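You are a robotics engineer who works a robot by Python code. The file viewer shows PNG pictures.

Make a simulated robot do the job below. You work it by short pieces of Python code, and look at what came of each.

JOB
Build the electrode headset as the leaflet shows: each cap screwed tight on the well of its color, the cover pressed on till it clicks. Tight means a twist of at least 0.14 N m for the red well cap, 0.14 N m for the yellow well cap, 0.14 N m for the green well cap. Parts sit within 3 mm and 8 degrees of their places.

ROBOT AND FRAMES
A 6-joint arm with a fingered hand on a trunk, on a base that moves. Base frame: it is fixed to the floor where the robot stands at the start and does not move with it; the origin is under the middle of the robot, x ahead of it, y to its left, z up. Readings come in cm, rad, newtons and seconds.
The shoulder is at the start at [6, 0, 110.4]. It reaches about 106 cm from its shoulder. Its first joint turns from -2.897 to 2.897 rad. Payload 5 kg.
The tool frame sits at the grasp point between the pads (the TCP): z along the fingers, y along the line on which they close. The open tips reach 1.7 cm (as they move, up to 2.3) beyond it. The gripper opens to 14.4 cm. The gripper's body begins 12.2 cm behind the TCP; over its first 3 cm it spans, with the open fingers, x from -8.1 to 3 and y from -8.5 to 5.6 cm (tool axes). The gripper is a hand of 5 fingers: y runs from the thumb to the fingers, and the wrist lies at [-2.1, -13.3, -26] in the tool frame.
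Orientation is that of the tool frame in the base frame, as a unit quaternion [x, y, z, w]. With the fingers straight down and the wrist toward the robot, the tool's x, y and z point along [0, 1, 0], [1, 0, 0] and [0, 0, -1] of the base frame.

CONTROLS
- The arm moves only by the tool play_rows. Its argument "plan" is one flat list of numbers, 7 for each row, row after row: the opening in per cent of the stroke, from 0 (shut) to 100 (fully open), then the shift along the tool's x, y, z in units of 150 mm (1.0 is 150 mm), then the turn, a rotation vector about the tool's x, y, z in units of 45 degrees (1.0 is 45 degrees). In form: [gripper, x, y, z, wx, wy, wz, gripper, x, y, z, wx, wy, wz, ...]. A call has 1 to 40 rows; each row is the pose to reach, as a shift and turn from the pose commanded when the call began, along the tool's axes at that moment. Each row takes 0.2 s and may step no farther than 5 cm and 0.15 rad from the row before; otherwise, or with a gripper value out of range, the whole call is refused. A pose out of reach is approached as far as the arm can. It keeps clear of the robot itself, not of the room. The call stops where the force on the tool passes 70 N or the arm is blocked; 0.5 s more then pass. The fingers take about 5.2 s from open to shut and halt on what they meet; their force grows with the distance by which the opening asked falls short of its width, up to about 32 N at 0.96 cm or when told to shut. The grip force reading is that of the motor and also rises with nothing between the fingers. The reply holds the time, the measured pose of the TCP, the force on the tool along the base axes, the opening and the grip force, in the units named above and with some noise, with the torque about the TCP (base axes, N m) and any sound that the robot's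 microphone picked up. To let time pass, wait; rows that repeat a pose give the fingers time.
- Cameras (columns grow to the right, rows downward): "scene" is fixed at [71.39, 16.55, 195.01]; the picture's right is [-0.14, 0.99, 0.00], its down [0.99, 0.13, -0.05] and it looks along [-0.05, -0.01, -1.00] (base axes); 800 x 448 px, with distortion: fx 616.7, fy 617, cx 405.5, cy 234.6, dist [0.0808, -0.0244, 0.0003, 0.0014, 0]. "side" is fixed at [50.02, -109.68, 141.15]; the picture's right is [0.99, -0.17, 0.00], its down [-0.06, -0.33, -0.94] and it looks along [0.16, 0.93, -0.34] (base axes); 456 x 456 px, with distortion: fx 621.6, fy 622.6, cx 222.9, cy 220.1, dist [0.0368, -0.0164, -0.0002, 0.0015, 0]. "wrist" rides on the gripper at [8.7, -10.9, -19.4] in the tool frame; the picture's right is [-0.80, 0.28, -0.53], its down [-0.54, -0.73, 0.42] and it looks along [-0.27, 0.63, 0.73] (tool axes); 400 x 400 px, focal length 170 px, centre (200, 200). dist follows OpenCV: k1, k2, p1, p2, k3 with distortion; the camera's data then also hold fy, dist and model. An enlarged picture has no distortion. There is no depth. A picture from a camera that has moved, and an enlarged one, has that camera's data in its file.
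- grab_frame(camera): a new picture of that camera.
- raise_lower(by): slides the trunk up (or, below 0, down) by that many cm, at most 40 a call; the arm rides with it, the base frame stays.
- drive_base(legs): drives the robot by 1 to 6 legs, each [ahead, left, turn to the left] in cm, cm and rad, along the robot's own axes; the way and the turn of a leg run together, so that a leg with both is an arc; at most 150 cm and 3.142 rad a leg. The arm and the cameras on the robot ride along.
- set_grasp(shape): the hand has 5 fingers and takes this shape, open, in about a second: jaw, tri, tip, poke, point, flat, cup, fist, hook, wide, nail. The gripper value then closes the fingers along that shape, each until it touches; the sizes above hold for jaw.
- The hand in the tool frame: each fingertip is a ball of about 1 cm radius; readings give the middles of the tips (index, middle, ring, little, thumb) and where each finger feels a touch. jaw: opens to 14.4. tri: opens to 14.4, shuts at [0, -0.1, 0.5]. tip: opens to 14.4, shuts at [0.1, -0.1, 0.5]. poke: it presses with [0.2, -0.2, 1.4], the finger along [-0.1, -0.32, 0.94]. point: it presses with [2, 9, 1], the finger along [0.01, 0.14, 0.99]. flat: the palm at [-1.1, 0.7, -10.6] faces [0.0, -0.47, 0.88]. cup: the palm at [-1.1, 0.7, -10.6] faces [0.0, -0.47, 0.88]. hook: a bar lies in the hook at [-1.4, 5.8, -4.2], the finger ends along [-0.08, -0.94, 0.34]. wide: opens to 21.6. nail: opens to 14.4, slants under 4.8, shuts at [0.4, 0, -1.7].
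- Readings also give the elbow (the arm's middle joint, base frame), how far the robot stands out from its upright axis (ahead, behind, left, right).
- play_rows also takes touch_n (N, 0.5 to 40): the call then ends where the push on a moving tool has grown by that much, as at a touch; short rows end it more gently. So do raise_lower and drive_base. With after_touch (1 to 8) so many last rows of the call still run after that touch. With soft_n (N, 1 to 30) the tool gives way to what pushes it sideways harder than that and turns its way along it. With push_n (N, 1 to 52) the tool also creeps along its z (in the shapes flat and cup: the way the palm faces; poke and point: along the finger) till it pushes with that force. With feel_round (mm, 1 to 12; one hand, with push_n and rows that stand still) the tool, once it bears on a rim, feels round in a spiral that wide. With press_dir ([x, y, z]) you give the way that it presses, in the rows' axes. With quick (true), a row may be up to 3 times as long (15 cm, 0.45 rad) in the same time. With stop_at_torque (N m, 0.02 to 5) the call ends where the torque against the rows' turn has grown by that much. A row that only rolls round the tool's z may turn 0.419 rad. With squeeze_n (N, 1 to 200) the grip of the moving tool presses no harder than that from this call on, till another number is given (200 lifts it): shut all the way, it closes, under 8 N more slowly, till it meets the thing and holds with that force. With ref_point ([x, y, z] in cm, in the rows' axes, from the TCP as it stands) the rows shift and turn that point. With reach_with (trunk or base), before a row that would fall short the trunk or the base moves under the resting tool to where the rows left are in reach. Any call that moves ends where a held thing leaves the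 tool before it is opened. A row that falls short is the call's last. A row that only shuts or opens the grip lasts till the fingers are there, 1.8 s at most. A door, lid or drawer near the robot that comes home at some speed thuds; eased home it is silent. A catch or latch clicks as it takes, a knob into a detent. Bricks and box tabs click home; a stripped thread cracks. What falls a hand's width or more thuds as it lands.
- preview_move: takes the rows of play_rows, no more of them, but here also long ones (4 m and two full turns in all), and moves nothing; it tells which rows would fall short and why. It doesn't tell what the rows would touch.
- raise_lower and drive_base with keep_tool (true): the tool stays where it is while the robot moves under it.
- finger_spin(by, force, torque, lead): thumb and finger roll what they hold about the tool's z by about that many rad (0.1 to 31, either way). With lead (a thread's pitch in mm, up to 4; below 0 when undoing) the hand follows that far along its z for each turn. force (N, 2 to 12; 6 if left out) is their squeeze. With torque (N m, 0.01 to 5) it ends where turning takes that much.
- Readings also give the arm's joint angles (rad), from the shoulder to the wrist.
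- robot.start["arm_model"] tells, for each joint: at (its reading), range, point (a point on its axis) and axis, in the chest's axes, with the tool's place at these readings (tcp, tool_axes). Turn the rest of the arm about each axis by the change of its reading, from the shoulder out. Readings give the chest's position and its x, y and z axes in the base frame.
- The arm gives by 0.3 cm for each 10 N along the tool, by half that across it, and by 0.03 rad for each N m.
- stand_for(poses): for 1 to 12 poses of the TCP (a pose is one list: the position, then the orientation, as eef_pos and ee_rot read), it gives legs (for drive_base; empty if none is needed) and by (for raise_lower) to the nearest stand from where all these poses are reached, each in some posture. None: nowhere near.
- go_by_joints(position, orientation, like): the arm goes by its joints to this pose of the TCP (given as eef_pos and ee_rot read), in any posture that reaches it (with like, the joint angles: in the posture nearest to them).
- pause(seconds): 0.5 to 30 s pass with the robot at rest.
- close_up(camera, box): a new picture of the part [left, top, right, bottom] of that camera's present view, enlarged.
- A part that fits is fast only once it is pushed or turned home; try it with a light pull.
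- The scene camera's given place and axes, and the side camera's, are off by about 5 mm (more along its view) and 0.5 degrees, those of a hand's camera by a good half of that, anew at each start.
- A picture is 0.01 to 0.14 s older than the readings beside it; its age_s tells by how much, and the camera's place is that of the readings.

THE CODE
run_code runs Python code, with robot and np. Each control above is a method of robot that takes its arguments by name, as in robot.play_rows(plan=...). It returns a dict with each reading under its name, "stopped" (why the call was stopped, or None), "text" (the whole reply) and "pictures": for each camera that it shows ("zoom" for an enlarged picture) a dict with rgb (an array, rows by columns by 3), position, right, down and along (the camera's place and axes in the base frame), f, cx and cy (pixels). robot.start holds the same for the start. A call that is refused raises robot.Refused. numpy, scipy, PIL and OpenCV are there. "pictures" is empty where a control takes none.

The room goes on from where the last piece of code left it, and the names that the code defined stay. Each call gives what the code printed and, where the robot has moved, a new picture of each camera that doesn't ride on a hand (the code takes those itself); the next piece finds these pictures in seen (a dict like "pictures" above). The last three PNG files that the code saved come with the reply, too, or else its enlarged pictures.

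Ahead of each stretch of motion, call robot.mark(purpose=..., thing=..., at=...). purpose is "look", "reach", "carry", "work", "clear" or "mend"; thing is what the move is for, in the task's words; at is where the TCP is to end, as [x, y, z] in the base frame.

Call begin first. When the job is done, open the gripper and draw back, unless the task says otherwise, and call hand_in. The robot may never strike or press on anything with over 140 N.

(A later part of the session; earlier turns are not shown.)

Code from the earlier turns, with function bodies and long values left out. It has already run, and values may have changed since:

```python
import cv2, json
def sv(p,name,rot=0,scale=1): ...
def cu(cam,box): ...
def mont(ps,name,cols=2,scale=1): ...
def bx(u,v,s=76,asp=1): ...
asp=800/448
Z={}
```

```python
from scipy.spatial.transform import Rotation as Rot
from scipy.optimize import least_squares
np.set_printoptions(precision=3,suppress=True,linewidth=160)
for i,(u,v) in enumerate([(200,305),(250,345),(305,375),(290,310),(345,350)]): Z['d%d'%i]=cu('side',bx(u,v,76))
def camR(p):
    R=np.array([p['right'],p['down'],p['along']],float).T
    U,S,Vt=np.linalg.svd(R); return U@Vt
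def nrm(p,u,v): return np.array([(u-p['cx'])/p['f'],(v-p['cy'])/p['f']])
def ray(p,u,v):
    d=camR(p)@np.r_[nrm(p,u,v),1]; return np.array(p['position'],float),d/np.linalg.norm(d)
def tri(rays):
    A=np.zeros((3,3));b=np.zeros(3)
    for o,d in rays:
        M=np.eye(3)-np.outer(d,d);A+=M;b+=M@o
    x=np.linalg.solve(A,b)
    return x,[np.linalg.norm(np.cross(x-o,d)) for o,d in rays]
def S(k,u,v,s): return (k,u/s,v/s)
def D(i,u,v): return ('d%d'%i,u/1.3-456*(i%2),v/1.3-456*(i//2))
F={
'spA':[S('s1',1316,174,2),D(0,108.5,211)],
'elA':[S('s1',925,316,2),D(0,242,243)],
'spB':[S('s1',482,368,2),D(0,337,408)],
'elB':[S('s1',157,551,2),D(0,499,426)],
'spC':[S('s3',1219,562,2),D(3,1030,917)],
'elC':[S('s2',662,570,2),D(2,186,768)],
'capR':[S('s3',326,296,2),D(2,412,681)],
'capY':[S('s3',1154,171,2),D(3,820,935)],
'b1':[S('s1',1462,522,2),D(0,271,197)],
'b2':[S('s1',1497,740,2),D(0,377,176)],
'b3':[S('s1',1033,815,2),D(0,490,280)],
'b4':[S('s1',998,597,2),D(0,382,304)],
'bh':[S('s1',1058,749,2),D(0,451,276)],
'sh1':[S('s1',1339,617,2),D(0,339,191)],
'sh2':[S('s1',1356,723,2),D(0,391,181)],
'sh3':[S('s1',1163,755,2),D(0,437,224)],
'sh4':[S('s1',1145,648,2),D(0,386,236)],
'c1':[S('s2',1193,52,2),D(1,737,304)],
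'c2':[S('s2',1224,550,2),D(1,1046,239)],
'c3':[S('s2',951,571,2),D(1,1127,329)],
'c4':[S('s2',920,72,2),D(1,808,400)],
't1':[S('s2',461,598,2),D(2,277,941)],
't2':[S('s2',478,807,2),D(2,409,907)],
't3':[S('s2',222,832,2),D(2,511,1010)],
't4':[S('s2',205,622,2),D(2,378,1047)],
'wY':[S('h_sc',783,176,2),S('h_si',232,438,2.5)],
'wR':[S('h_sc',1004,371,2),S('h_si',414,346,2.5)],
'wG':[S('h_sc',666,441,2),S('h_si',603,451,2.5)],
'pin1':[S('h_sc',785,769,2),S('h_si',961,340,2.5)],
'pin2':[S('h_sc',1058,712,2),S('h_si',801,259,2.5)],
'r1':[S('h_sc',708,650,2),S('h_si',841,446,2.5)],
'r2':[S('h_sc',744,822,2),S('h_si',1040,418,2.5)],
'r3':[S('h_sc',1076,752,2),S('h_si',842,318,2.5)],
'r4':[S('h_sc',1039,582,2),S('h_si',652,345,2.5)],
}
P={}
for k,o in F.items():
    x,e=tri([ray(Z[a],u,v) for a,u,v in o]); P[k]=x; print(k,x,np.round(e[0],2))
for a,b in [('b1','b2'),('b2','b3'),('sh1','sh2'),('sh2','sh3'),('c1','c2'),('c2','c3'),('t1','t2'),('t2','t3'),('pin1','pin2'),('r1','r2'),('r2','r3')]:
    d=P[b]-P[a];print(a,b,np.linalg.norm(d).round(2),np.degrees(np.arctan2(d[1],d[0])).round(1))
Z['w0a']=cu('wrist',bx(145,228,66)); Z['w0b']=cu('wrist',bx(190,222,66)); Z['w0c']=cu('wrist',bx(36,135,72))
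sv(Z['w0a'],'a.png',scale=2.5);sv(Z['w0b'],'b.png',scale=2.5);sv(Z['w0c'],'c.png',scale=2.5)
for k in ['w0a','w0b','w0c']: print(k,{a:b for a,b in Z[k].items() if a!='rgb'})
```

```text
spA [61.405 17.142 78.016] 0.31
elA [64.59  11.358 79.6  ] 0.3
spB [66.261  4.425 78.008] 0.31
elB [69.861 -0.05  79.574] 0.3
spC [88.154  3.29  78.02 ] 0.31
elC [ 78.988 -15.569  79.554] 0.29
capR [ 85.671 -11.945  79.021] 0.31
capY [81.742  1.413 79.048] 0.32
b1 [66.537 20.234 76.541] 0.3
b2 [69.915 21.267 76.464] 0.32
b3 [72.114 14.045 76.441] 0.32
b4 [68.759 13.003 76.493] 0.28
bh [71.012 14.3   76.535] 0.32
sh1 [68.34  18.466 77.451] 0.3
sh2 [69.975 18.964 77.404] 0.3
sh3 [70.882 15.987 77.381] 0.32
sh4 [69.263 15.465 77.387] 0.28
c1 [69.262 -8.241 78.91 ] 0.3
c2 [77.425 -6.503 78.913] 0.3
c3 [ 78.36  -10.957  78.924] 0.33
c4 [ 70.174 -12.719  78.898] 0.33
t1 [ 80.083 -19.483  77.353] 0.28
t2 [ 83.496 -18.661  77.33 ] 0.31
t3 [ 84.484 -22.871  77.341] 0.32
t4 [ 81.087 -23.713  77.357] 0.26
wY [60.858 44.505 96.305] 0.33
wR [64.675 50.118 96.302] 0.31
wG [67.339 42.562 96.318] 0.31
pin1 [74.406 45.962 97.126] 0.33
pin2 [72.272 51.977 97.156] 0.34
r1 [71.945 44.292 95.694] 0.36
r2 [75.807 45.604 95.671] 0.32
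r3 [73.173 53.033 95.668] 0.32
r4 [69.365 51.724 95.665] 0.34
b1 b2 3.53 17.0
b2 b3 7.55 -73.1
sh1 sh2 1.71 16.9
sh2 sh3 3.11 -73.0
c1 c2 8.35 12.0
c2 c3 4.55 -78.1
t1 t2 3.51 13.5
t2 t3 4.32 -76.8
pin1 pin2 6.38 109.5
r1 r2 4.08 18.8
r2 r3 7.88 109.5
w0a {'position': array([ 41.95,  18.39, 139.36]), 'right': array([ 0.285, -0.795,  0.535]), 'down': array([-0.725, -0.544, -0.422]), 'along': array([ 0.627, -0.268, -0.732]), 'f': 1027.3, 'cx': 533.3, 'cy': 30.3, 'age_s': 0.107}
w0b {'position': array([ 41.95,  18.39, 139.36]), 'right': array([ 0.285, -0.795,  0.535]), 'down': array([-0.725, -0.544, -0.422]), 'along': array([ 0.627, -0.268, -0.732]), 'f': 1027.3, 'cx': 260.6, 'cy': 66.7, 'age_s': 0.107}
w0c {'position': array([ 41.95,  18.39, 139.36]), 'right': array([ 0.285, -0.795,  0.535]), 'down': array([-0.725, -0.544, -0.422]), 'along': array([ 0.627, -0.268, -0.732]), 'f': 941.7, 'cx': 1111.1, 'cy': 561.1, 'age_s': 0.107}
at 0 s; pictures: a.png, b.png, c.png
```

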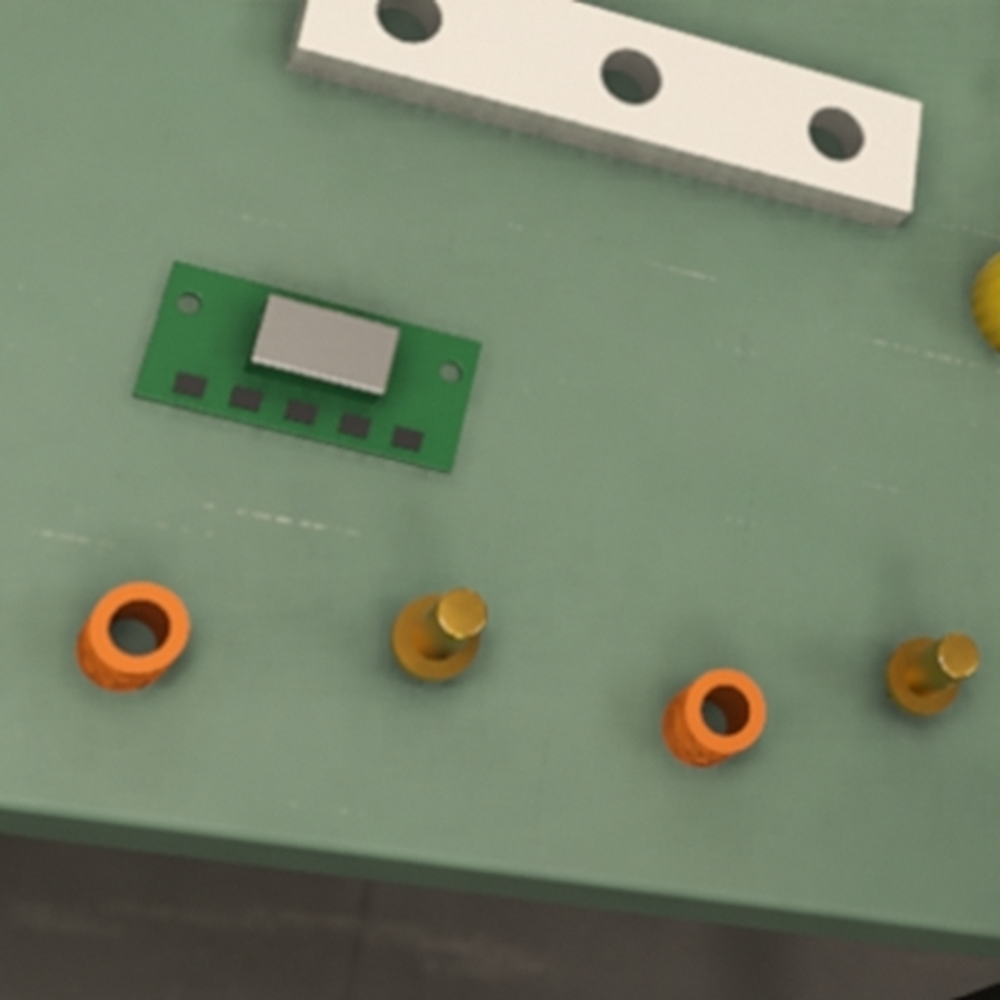

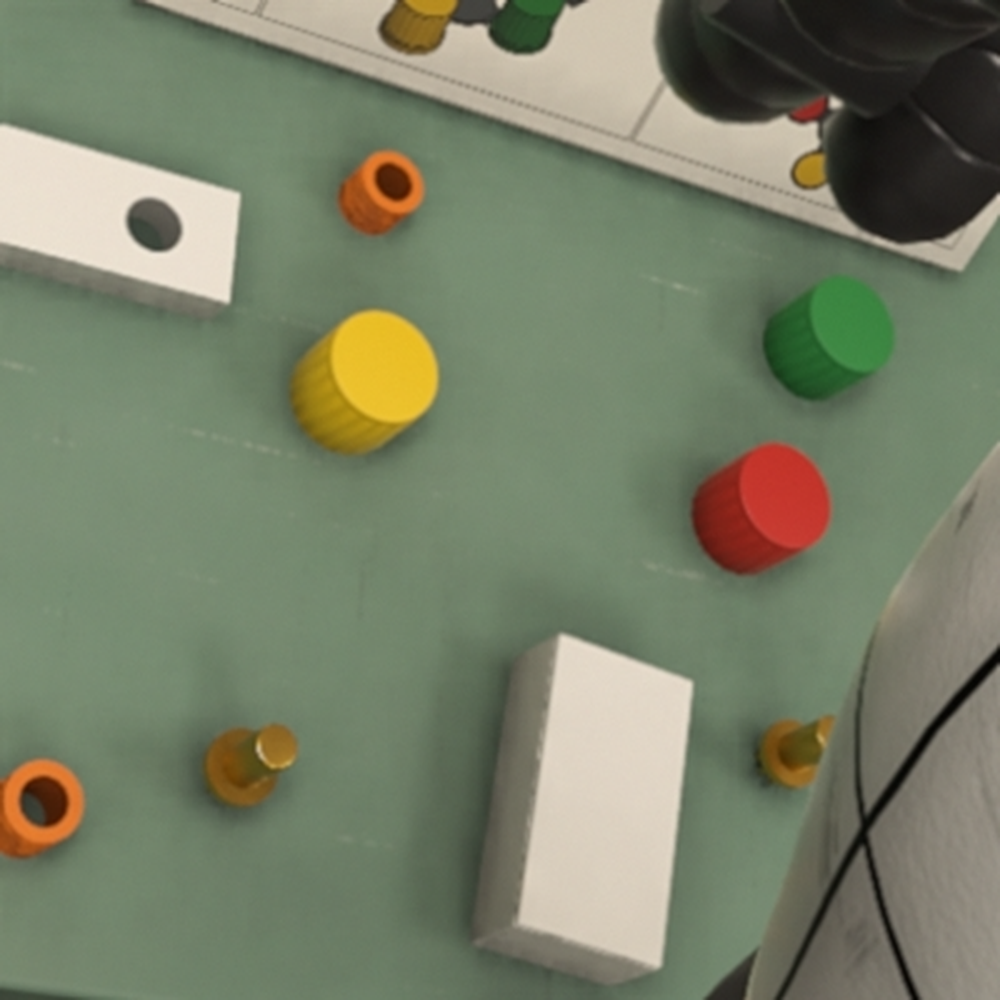

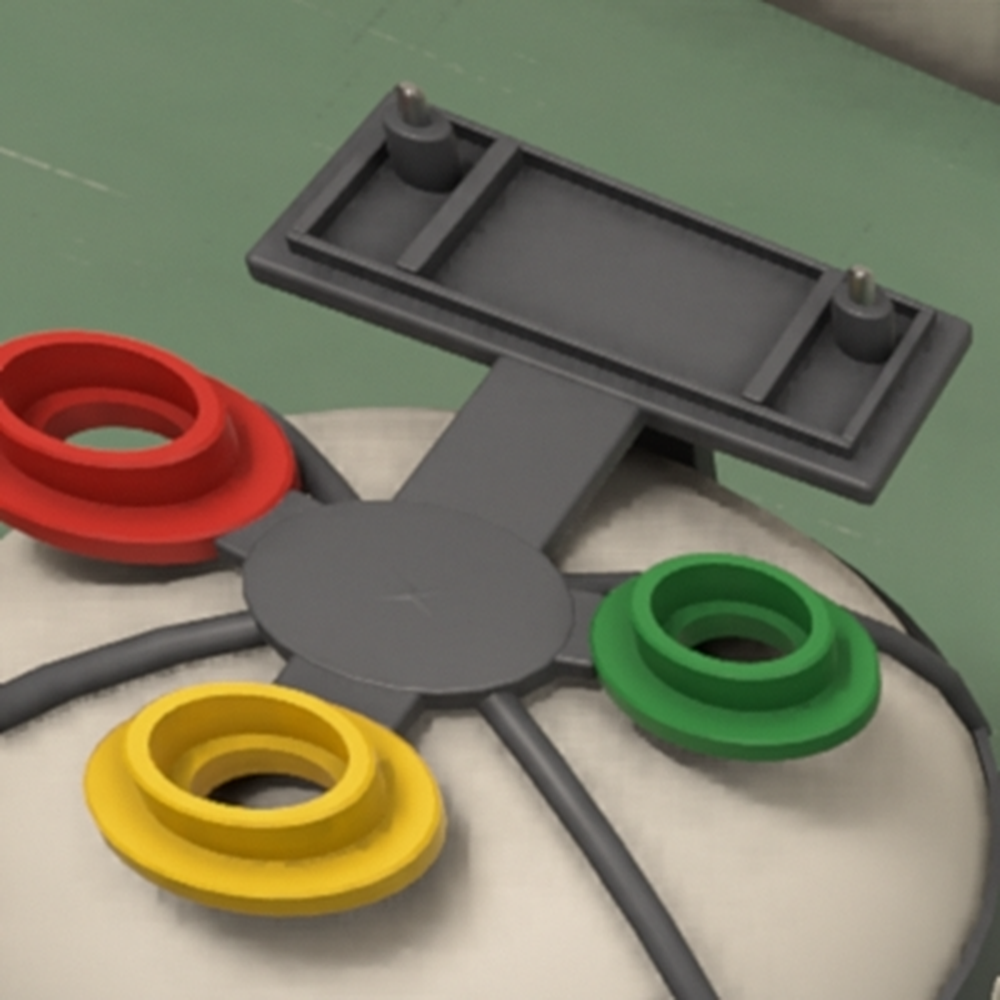

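```python
def add(k,*o): F.setdefault(k,[]).extend(o)
for k,(u,v) in dict(spA=(139,628),elA=(462,613),spB=(725,712),elB=(958,656),b1=(134,394),b2=(176,261),b3=(482,343),b4=(451,471),sh1=(251,360),sh2=(270,295),sh3=(400,328),sh4=(385,392)).items(): add(k,S('w0a',u,v,2.5))
for k,(u,v) in dict(spC=(393,182),capY=(386,366),capR=(784,495),capG=(852,325),c1=(518,922),c2=(561,633),c3=(693,682),c4=(661,966)).items(): add(k,S('w0b',u,v,2.5))
add('capG',S('s3',234,729,2))
for k,(u,v) in dict(wY=(251,751),wG=(730,612),pin1=(861,271),pin2=(406,86),r1=(851,442),r2=(934,309),r4=(288,236)).items(): add(k,S('w0c',u,v,2.5))
def camname(p):
    pos=np.array(p['position'])
    if np.linalg.norm(pos-[71.39,16.55,195.01])<.1: return 'scene'
    if np.linalg.norm(pos-[50.02,-109.68,141.15])<.1: return 'side'
    return 'wrist'
CAL={'scene':np.zeros(6),'side':np.zeros(6),'wrist':np.zeros(6)}
def cpose(p,cal=None):
    c=(cal or CAL)[camname(p)]
    if '_R' not in p: p['_R']=camR(p)
    R=p['_R']; return np.array(p['position'])+R@c[:3], R@Rot.from_rotvec(c[3:]).as_matrix()
def proj(p,X,cal=None):
    o,R=cpose(p,cal); q=(np.asarray(X,float)-o)@R
    return np.stack([p['cx']+p['f']*q[...,0]/q[...,2],p['cy']+p['f']*q[...,1]/q[...,2]],-1)
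def ray(p,u,v):
    o,R=cpose(p); d=R@np.r_[nrm(p,u,v),1]; return o,d/np.linalg.norm(d)
def onz(p,u,v,z):
    o,d=ray(p,u,v); return o+d*(z-o[2])/d[2]
LEV=[['spA','spB','spC'],['elA','elB','elC'],['capR','capY','capG'],['b1','b2','b3','b4'],['c1','c2','c3','c4'],['t1','t2','t3','t4'],['wY','wR','wG'],['r1','r2','r3','r4'],['pin1','pin2']]
def BA():
    global CAL
    ks=list(F); cs=['scene','side','wrist']
    for k in ks:
        if k not in P: P[k]=tri([ray(Z[a],u,v) for a,u,v in F[k]])[0]
    x0=np.r_[np.concatenate([CAL[c] for c in cs]),np.concatenate([P[k] for k in ks])]
    def res(x):
        cal={c:x[6*i:6*i+6] for i,c in enumerate(cs)}; X=dict(zip(ks,x[18:].reshape(-1,3))); r=[]
        for k in ks:
            for a,u,v in F[k]: r+=list((proj(Z[a],X[k],cal)-[u,v])/0.6)
        for c,s in zip(cs,[1,1,.55]): r+=list(cal[c]/(s*np.array([.35,.35,.6,.006,.006,.006])))
        for g in LEV:
            z=np.array([X[k][2] for k in g]); r+=list((z-z.mean())/0.01)
        return np.array(r)
    s=least_squares(res,x0,loss='soft_l1',f_scale=2,x_scale='jac')
    CAL={c:s.x[6*i:6*i+6] for i,c in enumerate(cs)}
    for k,x in zip(ks,s.x[18:].reshape(-1,3)): P[k]=x
    C=np.linalg.inv(s.jac.T@s.jac); sd=np.sqrt(np.diag(C))
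    print('rms',np.sqrt(np.mean(s.fun**2)),'sd pt',sd[18:21]); print(CAL)
    return s
s=BA()
for k in P: print(k,P[k])
AM=robot.start['arm_model']
def fk(q):
    R=np.eye(3);t=np.zeros(3)
    for i in range(7):
        a=np.array(AM['axis'][i]);
        if not a.any(): continue
        Ri=Rot.from_rotvec(a/np.linalg.norm(a)*(q[i]-AM['at'][i])).as_matrix(); p=np.array(AM['point'][i])
        t=t+R@(p-Ri@p); R=R@Ri
    return R@np.array(AM['tcp'])+t, R@np.array(AM['tool_axes']).T
R0=np.array([[0,1,0],[1,0,0],[0,0,-1.]]).T
def RY(deg): return Rot.from_euler('z',deg,degrees=True).as_matrix()@R0
def ik(p,R,chest=(0,0,110.42)):
    lo=np.array(AM['range'])[:,0]-1e-6;hi=np.array(AM['range'])[:,1]+1e-6
    def r(q):
        a,b=fk(q); return np.r_[a+chest-p,30*Rot.from_matrix(b@R.T).as_rotvec()]
    s=least_squares(r,AM['at'],bounds=(lo,hi)); return s.x,np.linalg.norm(s.fun)
for k,y in [('capG',0),('capG',-10),('capR',0),('spC',0),('t3',13),('c2',-78),('c2',102),('wY',0),('wR',0),('pin2',19),('spA',0)]:
    print(k,y,*ik(P[k]-[0,0,1],RY(y)))
for i in range(4):
    r=robot.grab_frame(camera='wrist'); p=r['pictures']['wrist']; print(list(r.keys()),p['position'],np.round(p['along'],5).tolist())
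```

```text
rms 0.6717010013104411 sd pt [0.223 0.224 0.324]
{'scene': array([ 0.569, -0.279, -0.066, -0.002, -0.003,  0.002]), 'side': array([ 0.075, -0.161, -0.292, -0.001,  0.003, -0.001]), 'wrist': array([0.073, 0.031, 0.433, 0.   , 0.001, 0.   ])}
spA [61.606 17.288 77.851]
elA [64.785 11.488 79.431]
spB [66.441  4.523 77.851]
elB [70.043  0.029 79.428]
spC [88.405  3.304 77.853]
elC [ 79.164 -15.586  79.428]
capR [ 85.877 -11.971  78.886]
capY [81.968  1.444 78.889]
b1 [66.763 20.365 76.322]
b2 [70.154 21.375 76.314]
b3 [72.342 14.135 76.311]
b4 [68.97  13.116 76.317]
bh [71.237 14.4   76.367]
sh1 [68.556 18.59  77.274]
sh2 [70.202 19.083 77.234]
sh3 [71.114 16.092 77.223]
sh4 [69.483 15.572 77.228]
c1 [69.429 -8.196 78.776]
c2 [77.615 -6.489 78.776]
c3 [ 78.543 -10.956  78.778]
c4 [ 70.34  -12.689  78.774]
t1 [ 80.262 -19.524  77.222]
t2 [ 83.679 -18.719  77.218]
t3 [ 84.66  -22.948  77.222]
t4 [ 81.268 -23.769  77.224]
wY [61.083 44.721 96.186]
wR [64.929 50.326 96.186]
wG [67.57  42.799 96.186]
pin1 [74.671 46.13  97.017]
pin2 [72.544 52.191 97.02 ]
r1 [72.234 44.5   95.556]
r2 [76.061 45.832 95.549]
r3 [73.449 53.222 95.551]
r4 [69.64  51.875 95.551]
capG [ 93.171 -12.454  78.885]
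capG 0 [ 0.194  1.331 -0.     0.61   0.045  0.659 -0.507] 0.26771235939408844
capG -10 [ 0.164  1.302  0.     0.666 -0.171  0.609 -0.135] 0.16990361578381413
capR 0 [ 0.208  1.045  0.     1.154  0.293  0.383 -0.634] 0.0008424953347533006
spC 0 [-0.018  1.096  0.     1.084 -0.128  0.365 -0.044] 0.00021208154401548642
t3 13 [ 0.403  1.185  0.     0.936 -2.255 -0.673  2.164] 0.5145082595981928
c2 -78 [-0.092  1.019  0.     1.208 -1.112  1.171  1.606] 1.0218217257095272e-05
c2 102 [ 0.245  1.469  0.     0.342 -1.934 -1.946  1.691] 1.8125390550000062
wY 0 [-0.795  0.564  0.     1.529 -0.941  0.817  1.068] 9.977899156714397e-06
wR 0 [-0.813  0.756  0.     1.214 -0.899  0.942  0.935] 9.747840957893867e-06
pin2 19 [-0.698  0.93   0.     0.893 -0.552  0.853  0.322] 0.000212578740677935
spA 0 [-0.345  0.59   0.     2.083  1.026 -0.292 -0.585] 0.025260392106321403
['stopped', 'text', 'taken', 'pictures'] [ 41.95  18.39 139.36] [0.6267, -0.2678, -0.7318]
['stopped', 'text', 'taken', 'pictures'] [ 41.95  18.39 139.36] [0.6267, -0.2678, -0.7318]
['stopped', 'text', 'taken', 'pictures'] [ 41.95  18.39 139.36] [0.6267, -0.2678, -0.7318]
['stopped', 'text', 'taken', 'pictures'] [ 41.95  18.39 139.36] [0.6267, -0.2678, -0.7318]
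at 0 s; pictures: none, as the robot has not moved
```

```python
for ch in [(0,0,95),(10,0,95),(12,0,90),(14,4,92)]:
    print(ch)
    for k,y in [('capG',0),('spC',0),('t3',13),('elC',0),('c2',-78),('wY',0),('wR',0),('wR',60),('wR',-30),('pin2',19),('spA',0),('b1',17)]:
        q,e=ik(P[k]-[0,0,1],RY(y),ch); print('  ',k,y,q,round(e,2))
```

```text
(0, 0, 95)
   capG 0 [ 0.194  1.131  0.     0.603 -0.07   0.896 -0.51 ] 0.39
   spC 0 [-0.018  0.875  0.     1.082 -0.182  0.625 -0.127] 0.0
   t3 13 [ 0.399  0.986  0.     0.902  0.287  0.907 -1.155] 0.01
   elC 0 [ 0.286  0.653  0.     1.421  0.242  0.547 -0.714] 0.0
   c2 -78 [-0.092  0.797  0.     1.194 -1.1    1.383  1.353] 0.0
   wY 0 [-0.795  0.444  0.     1.322 -0.858  1.134  0.71 ] 0.0
   wR 0 [-0.813  0.678  0.     0.962 -0.873  1.277  0.606] 0.0
   wR 60 [-0.609  0.663  0.     0.987  0.036  1.076 -0.85 ] 0.0
   wR -30 [-0.872  0.967  0.     0.477 -1.242  1.894  0.749] 0.44
   pin2 19 [-0.698  0.925  0.     0.531 -0.599  1.267  0.064] 0.39
   spA 0 [-0.345  0.251  0.     2.081 -0.908  0.325  1.004] 0.0
   b1 17 [-0.289  0.411  0.     1.894 -0.035  0.221 -0.082] 0.0
(10, 0, 95)
   capG 0 [ 0.223  0.747  0.     1.276  0.131  0.581 -0.575] 0.0
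   spC 0 [-0.021  0.586  0.     1.573 -0.138  0.391 -0.045] 0.0
   t3 13 [ 0.461  0.689  0.     1.418  0.515  0.732 -1.372] 0.0
   elC 0 [ 0.34   0.411  0.     1.802  0.48   0.427 -0.94 ] 0.0
   c2 -78 [-0.108  0.523  0.     1.648 -1.104  1.23   1.552] 0.0
   wY 0 [-0.93   0.252  0.     1.587 -0.933  1.147  0.887] 0.0
   wR 0 [-0.935  0.453  0.     1.31  -0.933  1.228  0.813] 0.0
   wR 60 [-0.708  0.395  0.     1.393  0.063  0.884 -0.724] 0.0
   wR -30 [-0.988  0.665  0.     0.983 -1.2    1.777  1.018] 0.0
   pin2 19 [-0.799  0.587  0.     1.086 -0.637  1.062  0.319] 0.0
   spA 0 [-0.44   0.029  0.     2.364 -1.145  0.346  1.311] 0.0
   b1 17 [-0.358  0.196  0.     2.204 -0.388  0.12   0.375] 0.03
(12, 0, 90)
   capG 0 [ 0.23   0.638  0.     1.329  0.095  0.647 -0.575] 0.0
   spC 0 [-0.022  0.472  0.     1.617 -0.154  0.472 -0.071] 0.0
   t3 13 [ 0.476  0.581  0.     1.463  0.45   0.8   -1.342] 0.0
   elC 0 [ 0.353  0.297  0.     1.828  0.365  0.521 -0.874] 0.0
   c2 -78 [-0.112  0.409  0.     1.686 -1.099  1.301  1.472] 0.0
   wY 0 [-0.961  0.202  0.     1.53  -0.947  1.276  0.802] 0.0
   wR 0 [-0.962  0.408  0.     1.252 -0.954  1.351  0.733] 0.0
   wR 60 [-0.731  0.338  0.     1.35  -0.012  0.991 -0.688] 0.0
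   wR -30 [-1.014  0.635  0.     0.91  -1.262  1.913  0.911] 0.0
   pin2 19 [-0.822  0.544  0.     1.031 -0.666  1.183  0.267] 0.0
   spA 0 [-0.465 -0.122  0.     2.373 -0.88   0.465  0.984] 0.0
   b1 17 [-0.376  0.054  0.     2.228 -0.286  0.255  0.216] 0.0
(14, 4, 92)
   capG 0 [ 0.3    0.632  0.     1.39   0.206  0.608 -0.714] 0.0
   spC 0 [ 0.05   0.447  0.     1.708 -0.012  0.396 -0.223] 0.0
   t3 13 [ 0.549  0.61   0.     1.469  0.498  0.816 -1.46 ] 0.0
   elC 0 [ 0.441  0.315  0.     1.857  0.498  0.52  -1.075] 0.0
   c2 -78 [-0.041  0.377  0.     1.788 -1.101  1.189  1.514] 0.0
   wY 0 [-0.947  0.083  0.     1.724 -0.94   1.192  0.866] 0.0
   wR 0 [-0.95   0.275  0.     1.484 -0.941  1.241  0.821] 0.0
   wR 60 [-0.7    0.22   0.     1.556  0.061  0.9   -0.735] 0.0
   wR -30 [-1.007  0.466  0.     1.217 -1.192  1.755  1.064] 0.0
   pin2 19 [-0.8    0.395  0.     1.299 -0.636  1.039  0.337] 0.0
   spA 0 [-0.377 -0.182  0.     2.49  -0.891  0.364  0.988] 0.0
   b1 17 [-0.294  0.01   0.     2.339 -0.034  0.17  -0.053] 0.0
at 0 s; pictures: none, as the robot has not moved
```

```python
LOG=[]
def show(r,full=False):
    global LAST
    LAST=r; LOG.append(r['text'])
    if full: print(r['text']); return r
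    std=('clock','eef_pos','ee_rot','ft_force','wrist_torque','grip_width','gripper_force','shape','fingertips','joint angles','elbow','trunk travel','robot x','stands out','chest')
    ex=[l for l in r['text'].split('\n') if not l.startswith(std)]
    print('t',r['clock'],'pos',r['eef_pos'],'rot',r['ee_rot'],'F',r['ft_force'],'T',r['wrist_torque'],'w',r['grip_width'],'gf',r['gripper_force'],'stop',r['stopped'],ex)
    return r
robot.mark(purpose='reach',thing='electrode',at=[64.8,11.5,79.3])
show(robot.set_grasp(shape='tip'),True)
show(robot.drive_base(legs=[[9,0,0]]))
show(robot.raise_lower(by=-20),True)
r=robot.grab_frame(camera='wrist'); W=r['pictures']['wrist']; sv(W,'a.png',scale=2)
```

```text
clock: 0.9
eef_pos: [52.95, 9.75, 120.22]
ee_rot: [0.708, 0.707, -0.002, 0.001]
ft_force: [-0.8, 0.2, -0.4]
wrist_torque: [-0.02, 0.03, 0.01]
grip_width: 13.99
gripper_force: 0.1
shape: tip
fingertips: [[0.1, 7.59, 0.59], [-1.23, -0.55, -5.98], [-3.62, -1.06, -7.4], [-5.17, -1.32, -7.92], [-0.04, -8.31, 0.28]]
joint angles: [-0.223, -0.302, 0.0, 1.946, -0.45, 1.019, 0.023]
elbow: [-0.52, -1.46, 145.6]
trunk travel left (down, up): [-51.3, 7.7]
robot x, y, heading: [0.18, -0.27, 0.003]
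stands out: [61.9, 31.9, 31.9, 31.9]
chest position: [-0.03, 0.03, 110.42]
chest axes: [[1.0, 0.0, -0.0003], [0.0, 1.0, -0.0006], [0.0003, 0.0006, 1.0]]
t 2.4 pos [61.81, 9.92, 120.04] rot [0.707, 0.707, -0.002, 0.0] F [-0.1, 0.3, -0.5] T [-0.01, -0.01, 0.0] w 13.99 gf 0.2 stop None []
clock: 5.4
eef_pos: [61.65, 9.81, 99.98]
ee_rot: [0.707, 0.707, -0.002, 0.001]
ft_force: [0.6, 0.1, -0.2]
wrist_torque: [0.01, -0.03, -0.04]
grip_width: 13.99
gripper_force: 0.0
shape: tip
fingertips: [[0.0, 7.57, 0.61], [-1.32, -0.48, -6.7], [-3.48, -0.97, -7.84], [-5.13, -1.19, -8.67], [-0.04, -8.31, 0.28]]
joint angles: [-0.222, -0.3, 0.0, 1.946, -0.447, 1.018, 0.019]
elbow: [8.06, -1.45, 125.25]
trunk travel left (down, up): [-31.3, 27.7]
robot x, y, heading: [8.74, 0.16, 0.001]
stands out: [61.9, 31.9, 31.9, 31.9]
chest position: [8.85, 0.07, 90.34]
chest axes: [[1.0, 0.0, -0.0004], [0.0, 1.0, -0.0006], [0.0004, 0.0006, 1.0]]
at 5 s; pictures: scene, side, a.png
```

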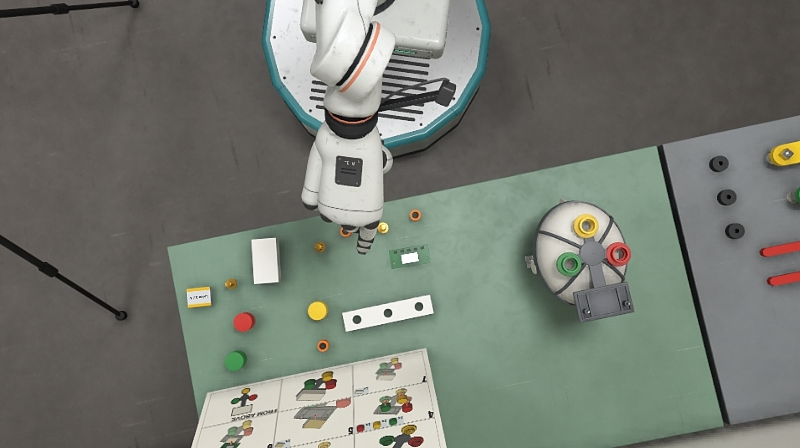

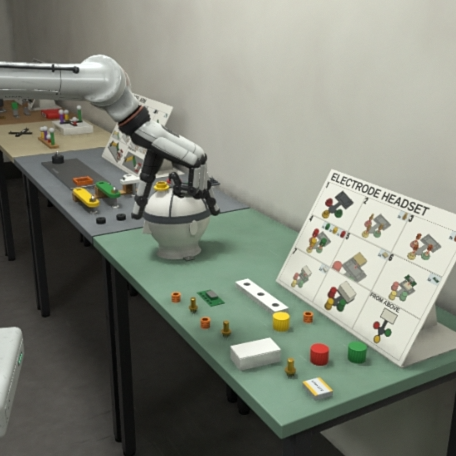

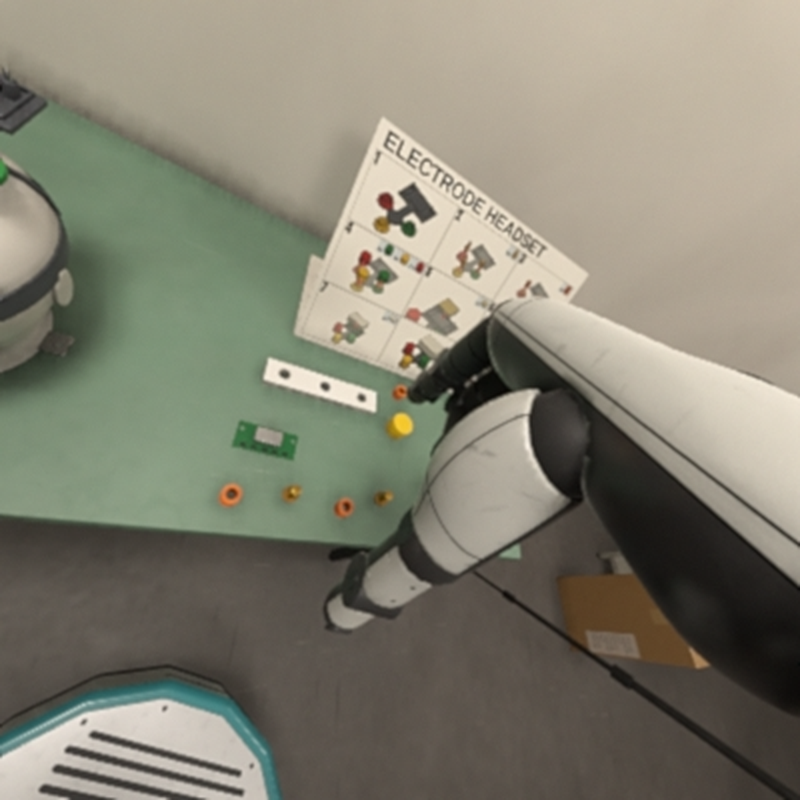

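```python
from scipy.ndimage import map_coordinates, gaussian_filter
FULL={}
def full(cam):
    FULL[cam]=robot.grab_frame(camera=cam)['pictures'][cam]; return FULL[cam]
DIST={'scene':(0.0808,-0.0244),'side':(0.0368,-0.0164),'wrist':(0,0)}
def look(cam,X,s=None):
    p=full(cam) if (cam=='wrist' or cam not in FULL) else FULL[cam]
    uv=proj(p,X); n=nrm(p,*uv); r2=n@n; k1,k2=DIST[cam]; n=n*(1+k1*r2+k2*r2*r2)
    u,v=n*p['f']+[p['cx'],p['cy']]; H,Wd=p['rgb'].shape[:2]
    s=s or H/6; a=Wd/H
    u=np.clip(u,s*a/2,Wd-s*a/2); v=np.clip(v,s/2,H-s/2)
    return cu(cam,bx(u,v,s,a))
def circ(c,r,n=60,a0=0,a1=360,R=None):
    t=np.radians(np.linspace(a0,a1,n,endpoint=False)); X=np.c_[np.cos(t),np.sin(t),0*t]; T=np.c_[-np.sin(t),np.cos(t),0*t]
    if R is not None: X=X@R.T;T=T@R.T
    return np.asarray(c)+r*X,T
def seg(a,b,n=15,m=.08):
    a=np.asarray(a,float);b=np.asarray(b,float);t=np.linspace(m,1-m,n)[:,None]; d=(b-a)/np.linalg.norm(b-a)
    return a+t*(b-a),np.tile(d,(n,1))
def cat(L): return np.vstack([l[0] for l in L]),np.vstack([l[1] for l in L])
def corners(c,yaw,a,b):
    R=Rot.from_euler('z',yaw,degrees=True).as_matrix()
    return np.asarray(c)+np.array([[-a,b,0],[a,b,0],[a,-b,0],[-a,-b,0]])/2@R.T
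def rect(c,yaw,a,b,n=15):
    C=corners(c,yaw,a,b); return cat([seg(C[i],C[(i+1)%4],n) for i in range(4)])
def edges(p,X,T,w,thr=4):
    if '_g' not in p: p['_g']=gaussian_filter(p['rgb'].astype(float),(.6,.6,0))
    uv=proj(p,X); t=proj(p,X+.01*T)-uv; t/=np.linalg.norm(t,axis=1)[:,None]+1e-12; n=np.c_[-t[:,1],t[:,0]]
    s=np.arange(-w-1,w+1.01,.25); Q=uv[:,None]+s[None,:,None]*n[:,None]
    I=np.stack([map_coordinates(p['_g'][...,c],[Q[...,1]-.5,Q[...,0]-.5],order=1,mode='nearest') for c in range(3)],-1)
    G=np.linalg.norm(I[:,8:]-I[:,:-8],axis=2)/2; ss=s[4:-4]
    Gw=G*np.exp(-.5*(ss/(w*.9))**2); lm=np.zeros_like(G,bool); lm[:,1:-1]=(G[:,1:-1]>=G[:,2:])&(G[:,1:-1]>=G[:,:-2])
    i=np.argmax(Gw*lm,1); g=(G*lm)[np.arange(len(i)),i]
    H,Wd=p['rgb'].shape[:2]
    ok=(g>thr)&(uv[:,0]>2)&(uv[:,1]>2)&(uv[:,0]<Wd-2)&(uv[:,1]<H-2)
    return uv+ss[i][:,None]*n,n,ok
def efit(model,x0,pics,ws=(8,5,3,2,2),prior=None,thr=4):
    x=np.array(x0,float)
    for w in ws:
        E=[edges(p,*model(x,p),w,thr) for p in pics]
        def res(y):
            r=[np.sum((proj(p,model(y,p)[0])-e)*n,1)[ok] for p,(e,n,ok) in zip(pics,E)]
            if prior is not None: r.append((y-x0)/prior)
            return np.concatenate(r)
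        s=least_squares(res,x,loss='cauchy',f_scale=max(.4,w/5)); x=s.x
    return x,float(np.median(np.abs(s.fun))),float(np.mean(np.concatenate([e[2] for e in E])))
def over(p,X,sc=2,col=(255,0,255),crop=None):
    im=cv2.resize(p['rgb'].astype(np.uint8),None,fx=sc,fy=sc,interpolation=cv2.INTER_CUBIC)
    uv=proj(p,X)*sc
    for u,v in uv: cv2.circle(im,(int((u-.5)*16),int((v-.5)*16)),12,col,-1,cv2.LINE_AA,4)
    if crop:
        c=(uv.min(0)+uv.max(0))/2; u=int(np.clip(c[0]-crop/2,0,im.shape[1]-crop)); v=int(np.clip(c[1]-crop/2,0,im.shape[0]-crop)); im=im[v:v+crop,u:u+crop]
    return im
ims=[]
for k in ['spA','spB','spC']:
    for cam in ['scene','side','wrist']:
        p=look(cam,P[k]); Z[k+cam+'1']=p
        m=lambda x,p:cat([circ([x[0],x[1],P[k][2]],x[2]),circ([x[0],x[1],P[k][2]],x[3])])
        x,e,o=efit(m,[*P[k][:2],1.0,.64],[p],ws=(4,3,2,2)); print(k,cam,x,round(e,2),o); ims.append(over(p,m(x,p)[0],3,crop=300))
mont(ims,'a.png',3)
```

```text
spA scene [61.621 17.298  1.023  0.652] 0.12 1.0
spA side [61.591 17.258  1.021  0.641] 0.12 1.0
spA wrist [61.519 17.238  1.029  0.639] 0.02 1.0
spB scene [66.456  4.532  1.02   0.647] 0.23 0.675
spB side [66.435  4.47   1.021  0.645] 0.0 1.0
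spB wrist [66.31   4.451  1.034  0.634] 0.02 1.0
spC scene [88.419  3.295  1.024  0.651] 0.21 1.0
spC side [88.407  3.248  1.022  0.645] 0.24 1.0
spC wrist [88.294  3.133  1.029  0.625] 0.23 0.9666666666666667
at 5 s; pictures: a.png
```

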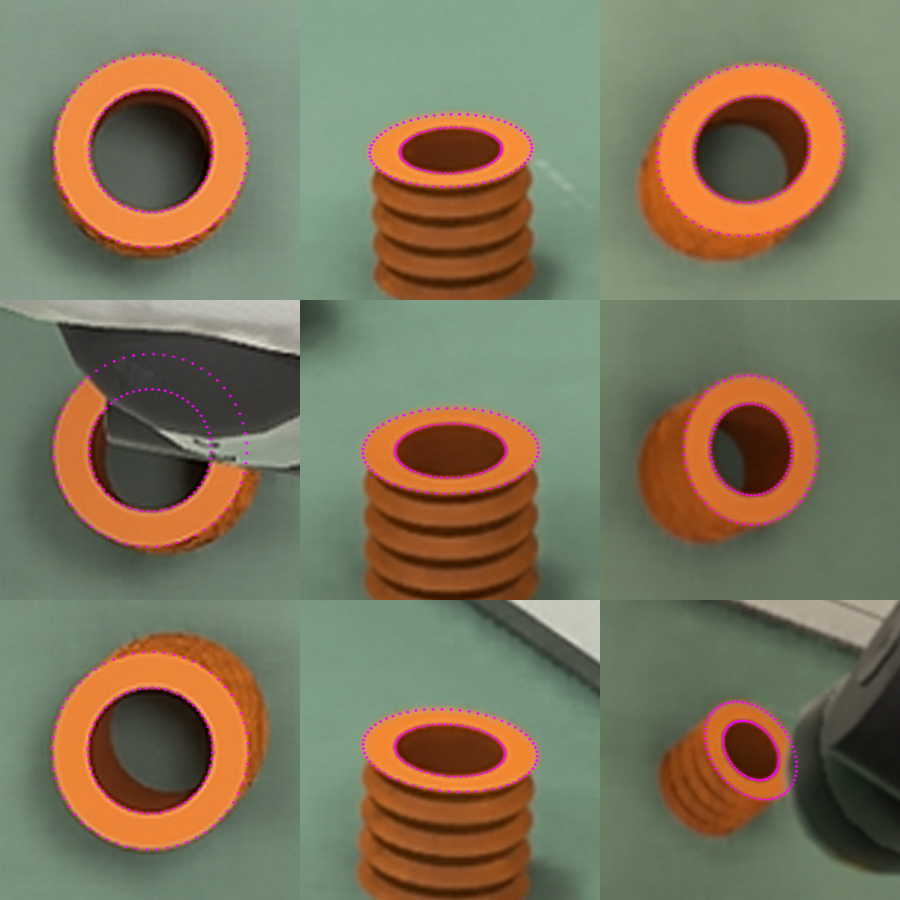

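```python
def azim(p,c,R=None):
    d=cpose(p)[0]-c
    if R is not None: d=R.T@d
    return np.degrees(np.arctan2(d[1],d[0]))
def cyl(p,c,r,z0,z1,top='all',bot=True,sides=True,R=None,n=30):
    # c: reference point on axis; z0<z1 offsets along axis
    c=np.asarray(c,float); R=np.eye(3) if R is None else R; a=azim(p,c,R); L=[]; ez=R[:,2]
    if top=='all': L.append(circ(c+ez*z1,r,2*n,a,a+360,R))
    elif top=='far': L.append(circ(c+ez*z1,r,n,a+95,a+270,R))
    elif top=='near': L.append(circ(c+ez*z1,r,n,a-110,a+115,R))
    if bot: L.append(circ(c+ez*z0,r,n,a-80,a+85,R))
    if sides:
        for s_ in (90,-90):
            e=R@np.array([np.cos(np.radians(a+s_)),np.sin(np.radians(a+s_)),0])*r
            L.append(seg(c+e+ez*z0,c+e+ez*z1,n//2,.1))
    return cat(L)
ims=[]
# electrode: x,y,ztop, rs, rf, zf1, zf0
def mel0(x,p):
    c=x[:3]
    if camname(p)=='scene': return cat([circ(c,x[3]),cyl(p,c,x[4],x[6],x[5],'near',False,False)])
    return cat([cyl(p,c,x[3],x[5],-.05,'far',False),cyl(p,c,x[4],x[6],x[5],'near')])
for k in ['elC','elB']:
    ps=[look(c,P[k]) for c in ['scene','side']]
    x,e,o=efit(mel0,[*P[k],.6,1.03,-2.15,-2.45],ps,ws=(4,3,2,2)); print(k,x,e,o); ims+=[over(p,mel0(x,p)[0],3,crop=450) for p in ps]
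def mcap0(x,p): return cyl(p,x[:3],x[3],x[4],0,'all',camname(p)!='scene',camname(p)!='scene')
for k in ['capY']:
    ps=[look(c,P[k]) for c in ['scene','side']]
    x,e,o=efit(mcap0,[*P[k],1.72,-2.7],ps,ws=(4,3,2,2)); print(k,x,e,o); ims+=[over(p,mcap0(x,p)[0],3,crop=450) for p in ps]
def mw0(x,p):
    c=x[:3]; return cat([circ(c,x[3]),cyl(p,c,x[4],x[6],-.03,'far',False),cyl(p,c,x[5],x[7],x[6],None,True,True)]+([cyl(p,c,x[5],x[7],x[6],'far',False,False)] if camname(p)=='scene' else []))
for k in ['wY','wG','wR']:
    ps=[look('scene',P[k]),Z['h_si']]
    x,e,o=efit(mw0,[*P[k],1.1,1.37,-1.1,1.97,-1.1,-1.6][:4]+[1.37,1.97,-1.1,-1.6],ps,ws=(3,2,2,2)); print(k,x,e,o); ims+=[over(p,mw0(x,p)[0],3,crop=450) for p in ps]
mont(ims,'a.png',4)
```

```text
elC [ 79.178 -15.584  79.412   0.585   1.015  -2.104  -2.412] 0.2429188958961787 0.9958333333333333
elB [70.075  0.061 79.414  0.578  1.007 -2.118 -2.426] 0.24643466065553818 0.9958333333333333
capY [81.969  1.442 78.901  1.706 -2.748] 0.25459903315684956 1.0
wY [61.084 44.771 96.147  1.068  1.347  1.943 -1.051 -1.565] 0.2489121772117192 0.9897435897435898
wG [67.585 42.835 96.143  1.067  1.343  1.941 -1.251 -1.578] 0.24842140461923884 0.9769230769230769
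wR [64.935 50.353 96.157  1.068  1.341  1.944 -1.065 -1.542] 0.2483053219159299 0.9076923076923077
at 5 s; pictures: a.png
```

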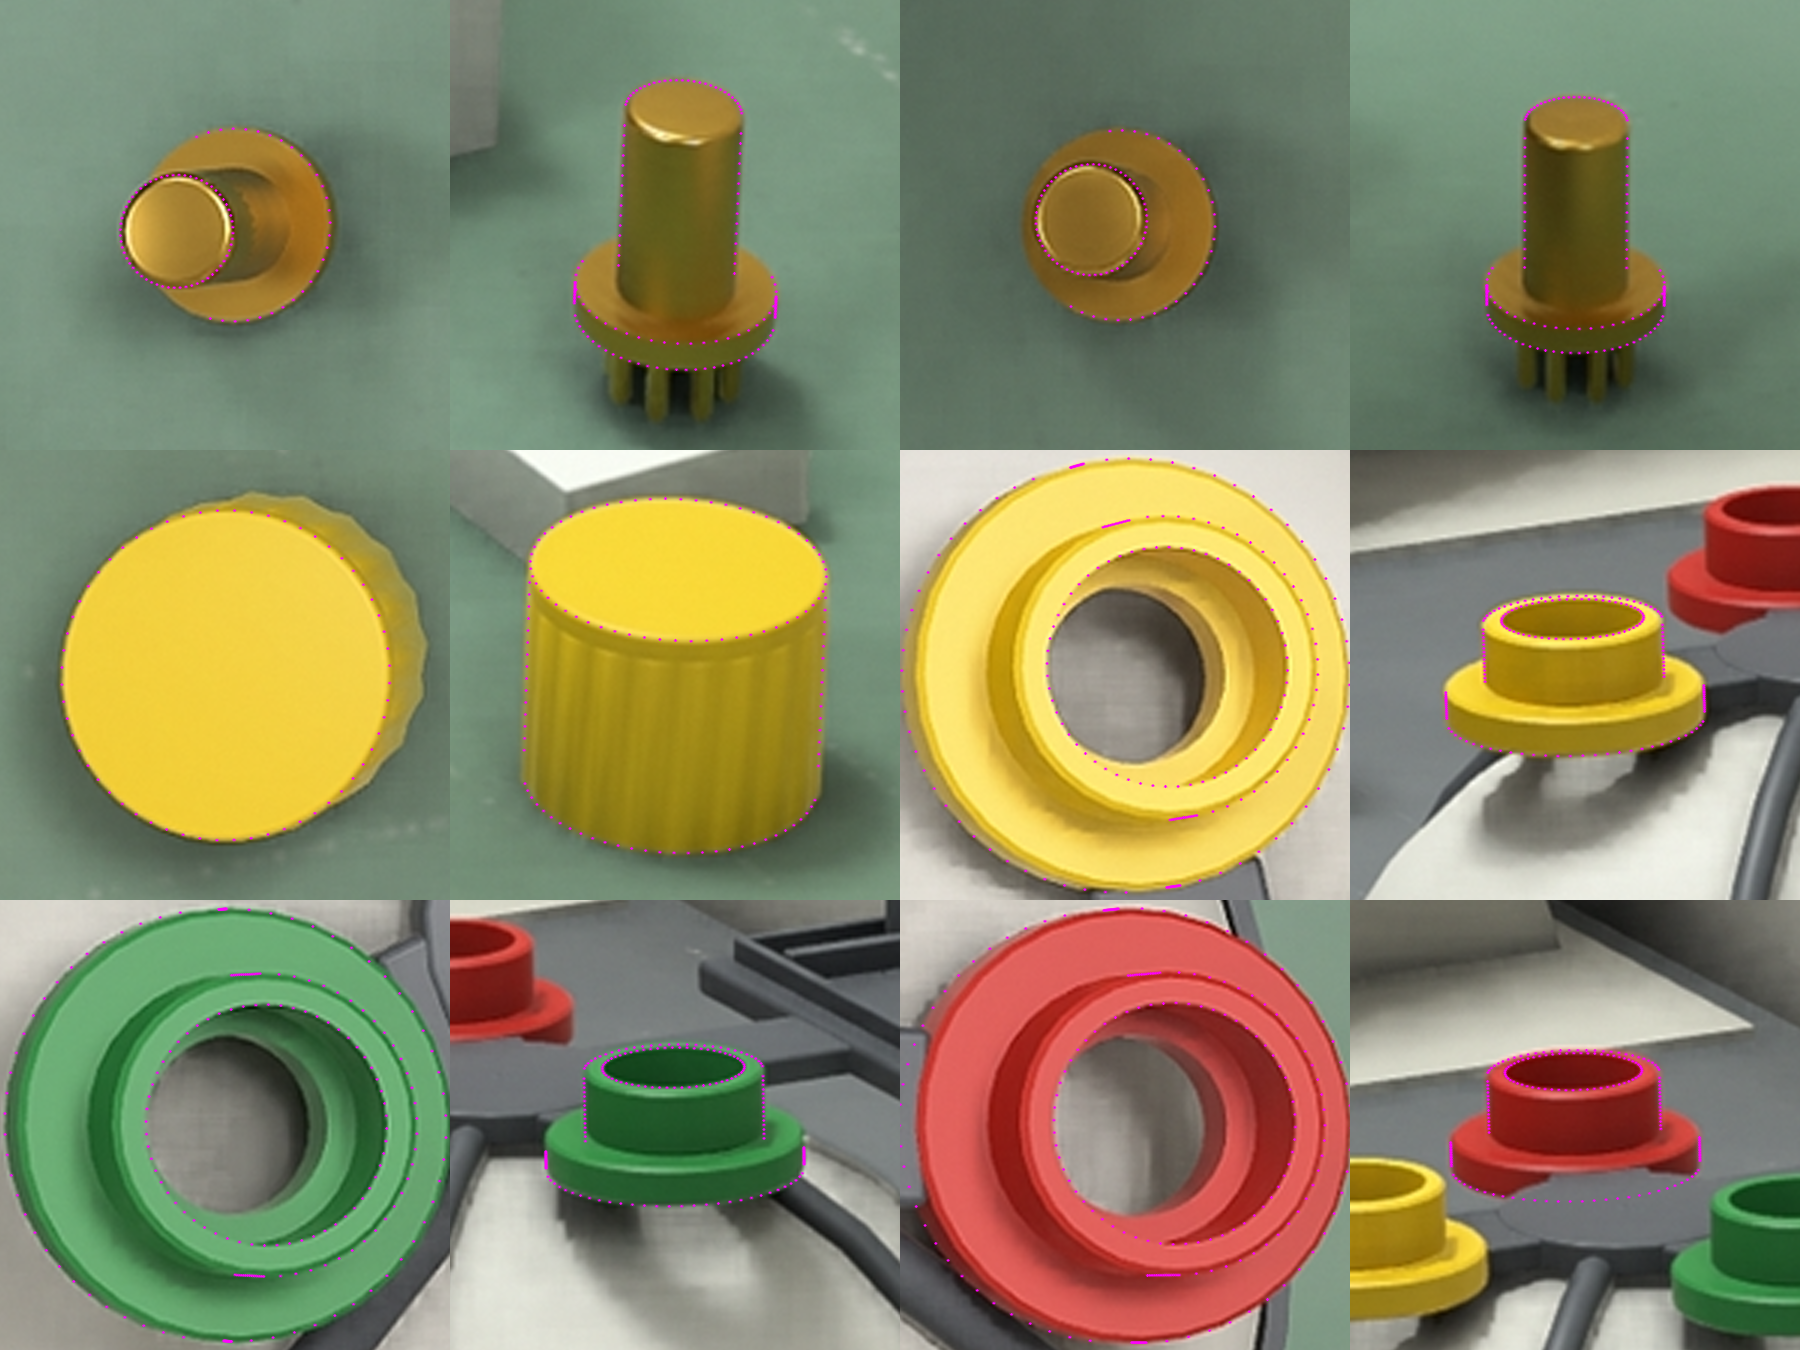

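```python
def m_sp(c,p,R=None): return cat([circ(c,1.022,R=R),circ(c,.645,R=R)])
def steep(p,c):
    d=cpose(p)[0]-c; return d[2]/np.linalg.norm(d)>.93
def m_el(c,p,R=None):
    if steep(p,c): return cat([circ(c,.58),cyl(p,c,1.01,-2.42,-2.11,'near',False,False)])
    return cat([cyl(p,c,.58,-2.11,-.05,'far',False,R=R),cyl(p,c,1.01,-2.42,-2.11,'near',R=R)])
def m_cap(c,p,R=None):
    s_=not steep(p,c); return cyl(p,c,1.706,-2.75,0,'all',s_,s_,R=R)
def m_w(c,p,R=None):
    return cat([circ(c,1.068),cyl(p,c,1.344,-1.06,-.03,'far',False),cyl(p,c,1.943,-1.56,-1.06,None,True,True)]+([cyl(p,c,1.943,-1.56,-1.08,'far',False,False)] if steep(p,c) else []))
def m_hole(c,p,R=None): return circ(c,.83)
MOD={k:m_sp for k in ['spA','spB','spC']}; MOD.update({k:m_el for k in ['elA','elB','elC']}); MOD.update({k:m_cap for k in ['capR','capY','capG']}); MOD.update({k:m_w for k in ['wR','wY','wG']})
# rectangles
RC={}
Z['d5']=cu('side',bx(260,295,76)); Z['s4']=cu('scene',bx(388,312,75,asp)); Z['s5']=cu('scene',bx(604,300,75,asp)); Z['s6']=cu('scene',bx(594,246,75,asp))
ims=[]
for k,pre,yaw,a,b,pp in [('board','b',17,3.53,7.55,['s1','d0']),('shield','sh',17,1.71,3.11,['s1','d0']),('cover','c',12,8.35,4.55,['s2','d1']),('bat','t',13.4,3.51,4.32,['s2','d2']),('rim','r',19.4,4.08,7.88,['s5','h_si'])]:
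    c=np.mean([P[pre+str(i)] for i in (1,2,3,4)],0); m=lambda x,p:rect(x[:3],*x[3:])
    x,e,o=efit(m,[*c,yaw,a,b],[Z[q] for q in pp],ws=(2,2,2)); print(k,x,e,o); P[k]=x[:3]; RC[k]=x[3:]
    MOD[k]=(lambda k:lambda c,p,R=None:rect(c,*RC[k]))(k)
    ims+=[over(Z[q],m(x,0)[0],2,crop=600) for q in pp]
mont(ims,'a.png',4,scale=.8)
for k,(u,v) in dict(h1=(357,319.5),h2=(388,313),h3=(419,307)).items():
    P[k]=onz(FULL['scene'],u,v,77.2); MOD[k]=m_hole
    x,e,o=efit(lambda x,p:circ(x[:3],x[3]),[*P[k],.83],[Z['s4'],Z['d5']],ws=(6,4,2,2)); print(k,x,e,o); P[k]=x[:3]
```

```text
board [69.541 17.208 76.34  16.757  3.561  7.579] 0.20635929486406035 0.95
shield [69.843 17.319 77.234 16.69   1.696  3.109] 0.26405880063776266 1.0
cover [73.99  -9.598 78.771 12.066  8.383  4.576] 0.22415885786635792 1.0
bat [ 82.469 -21.242  77.209  13.222   3.567   4.368] 0.25766322586906476 1.0
rim [72.871 48.856 95.514 19.407  4.06   7.925] 0.2307274562386056 0.9666666666666667
h1 [82.745  8.943 77.337  0.851] 0.21214927931441185 0.7
h2 [80.753 14.606 77.306  0.849] 0.23216560802095673 0.6666666666666666
h3 [78.74  20.265 77.521  0.848] 0.24170395965636682 1.0
at 5 s; pictures: a.png
```

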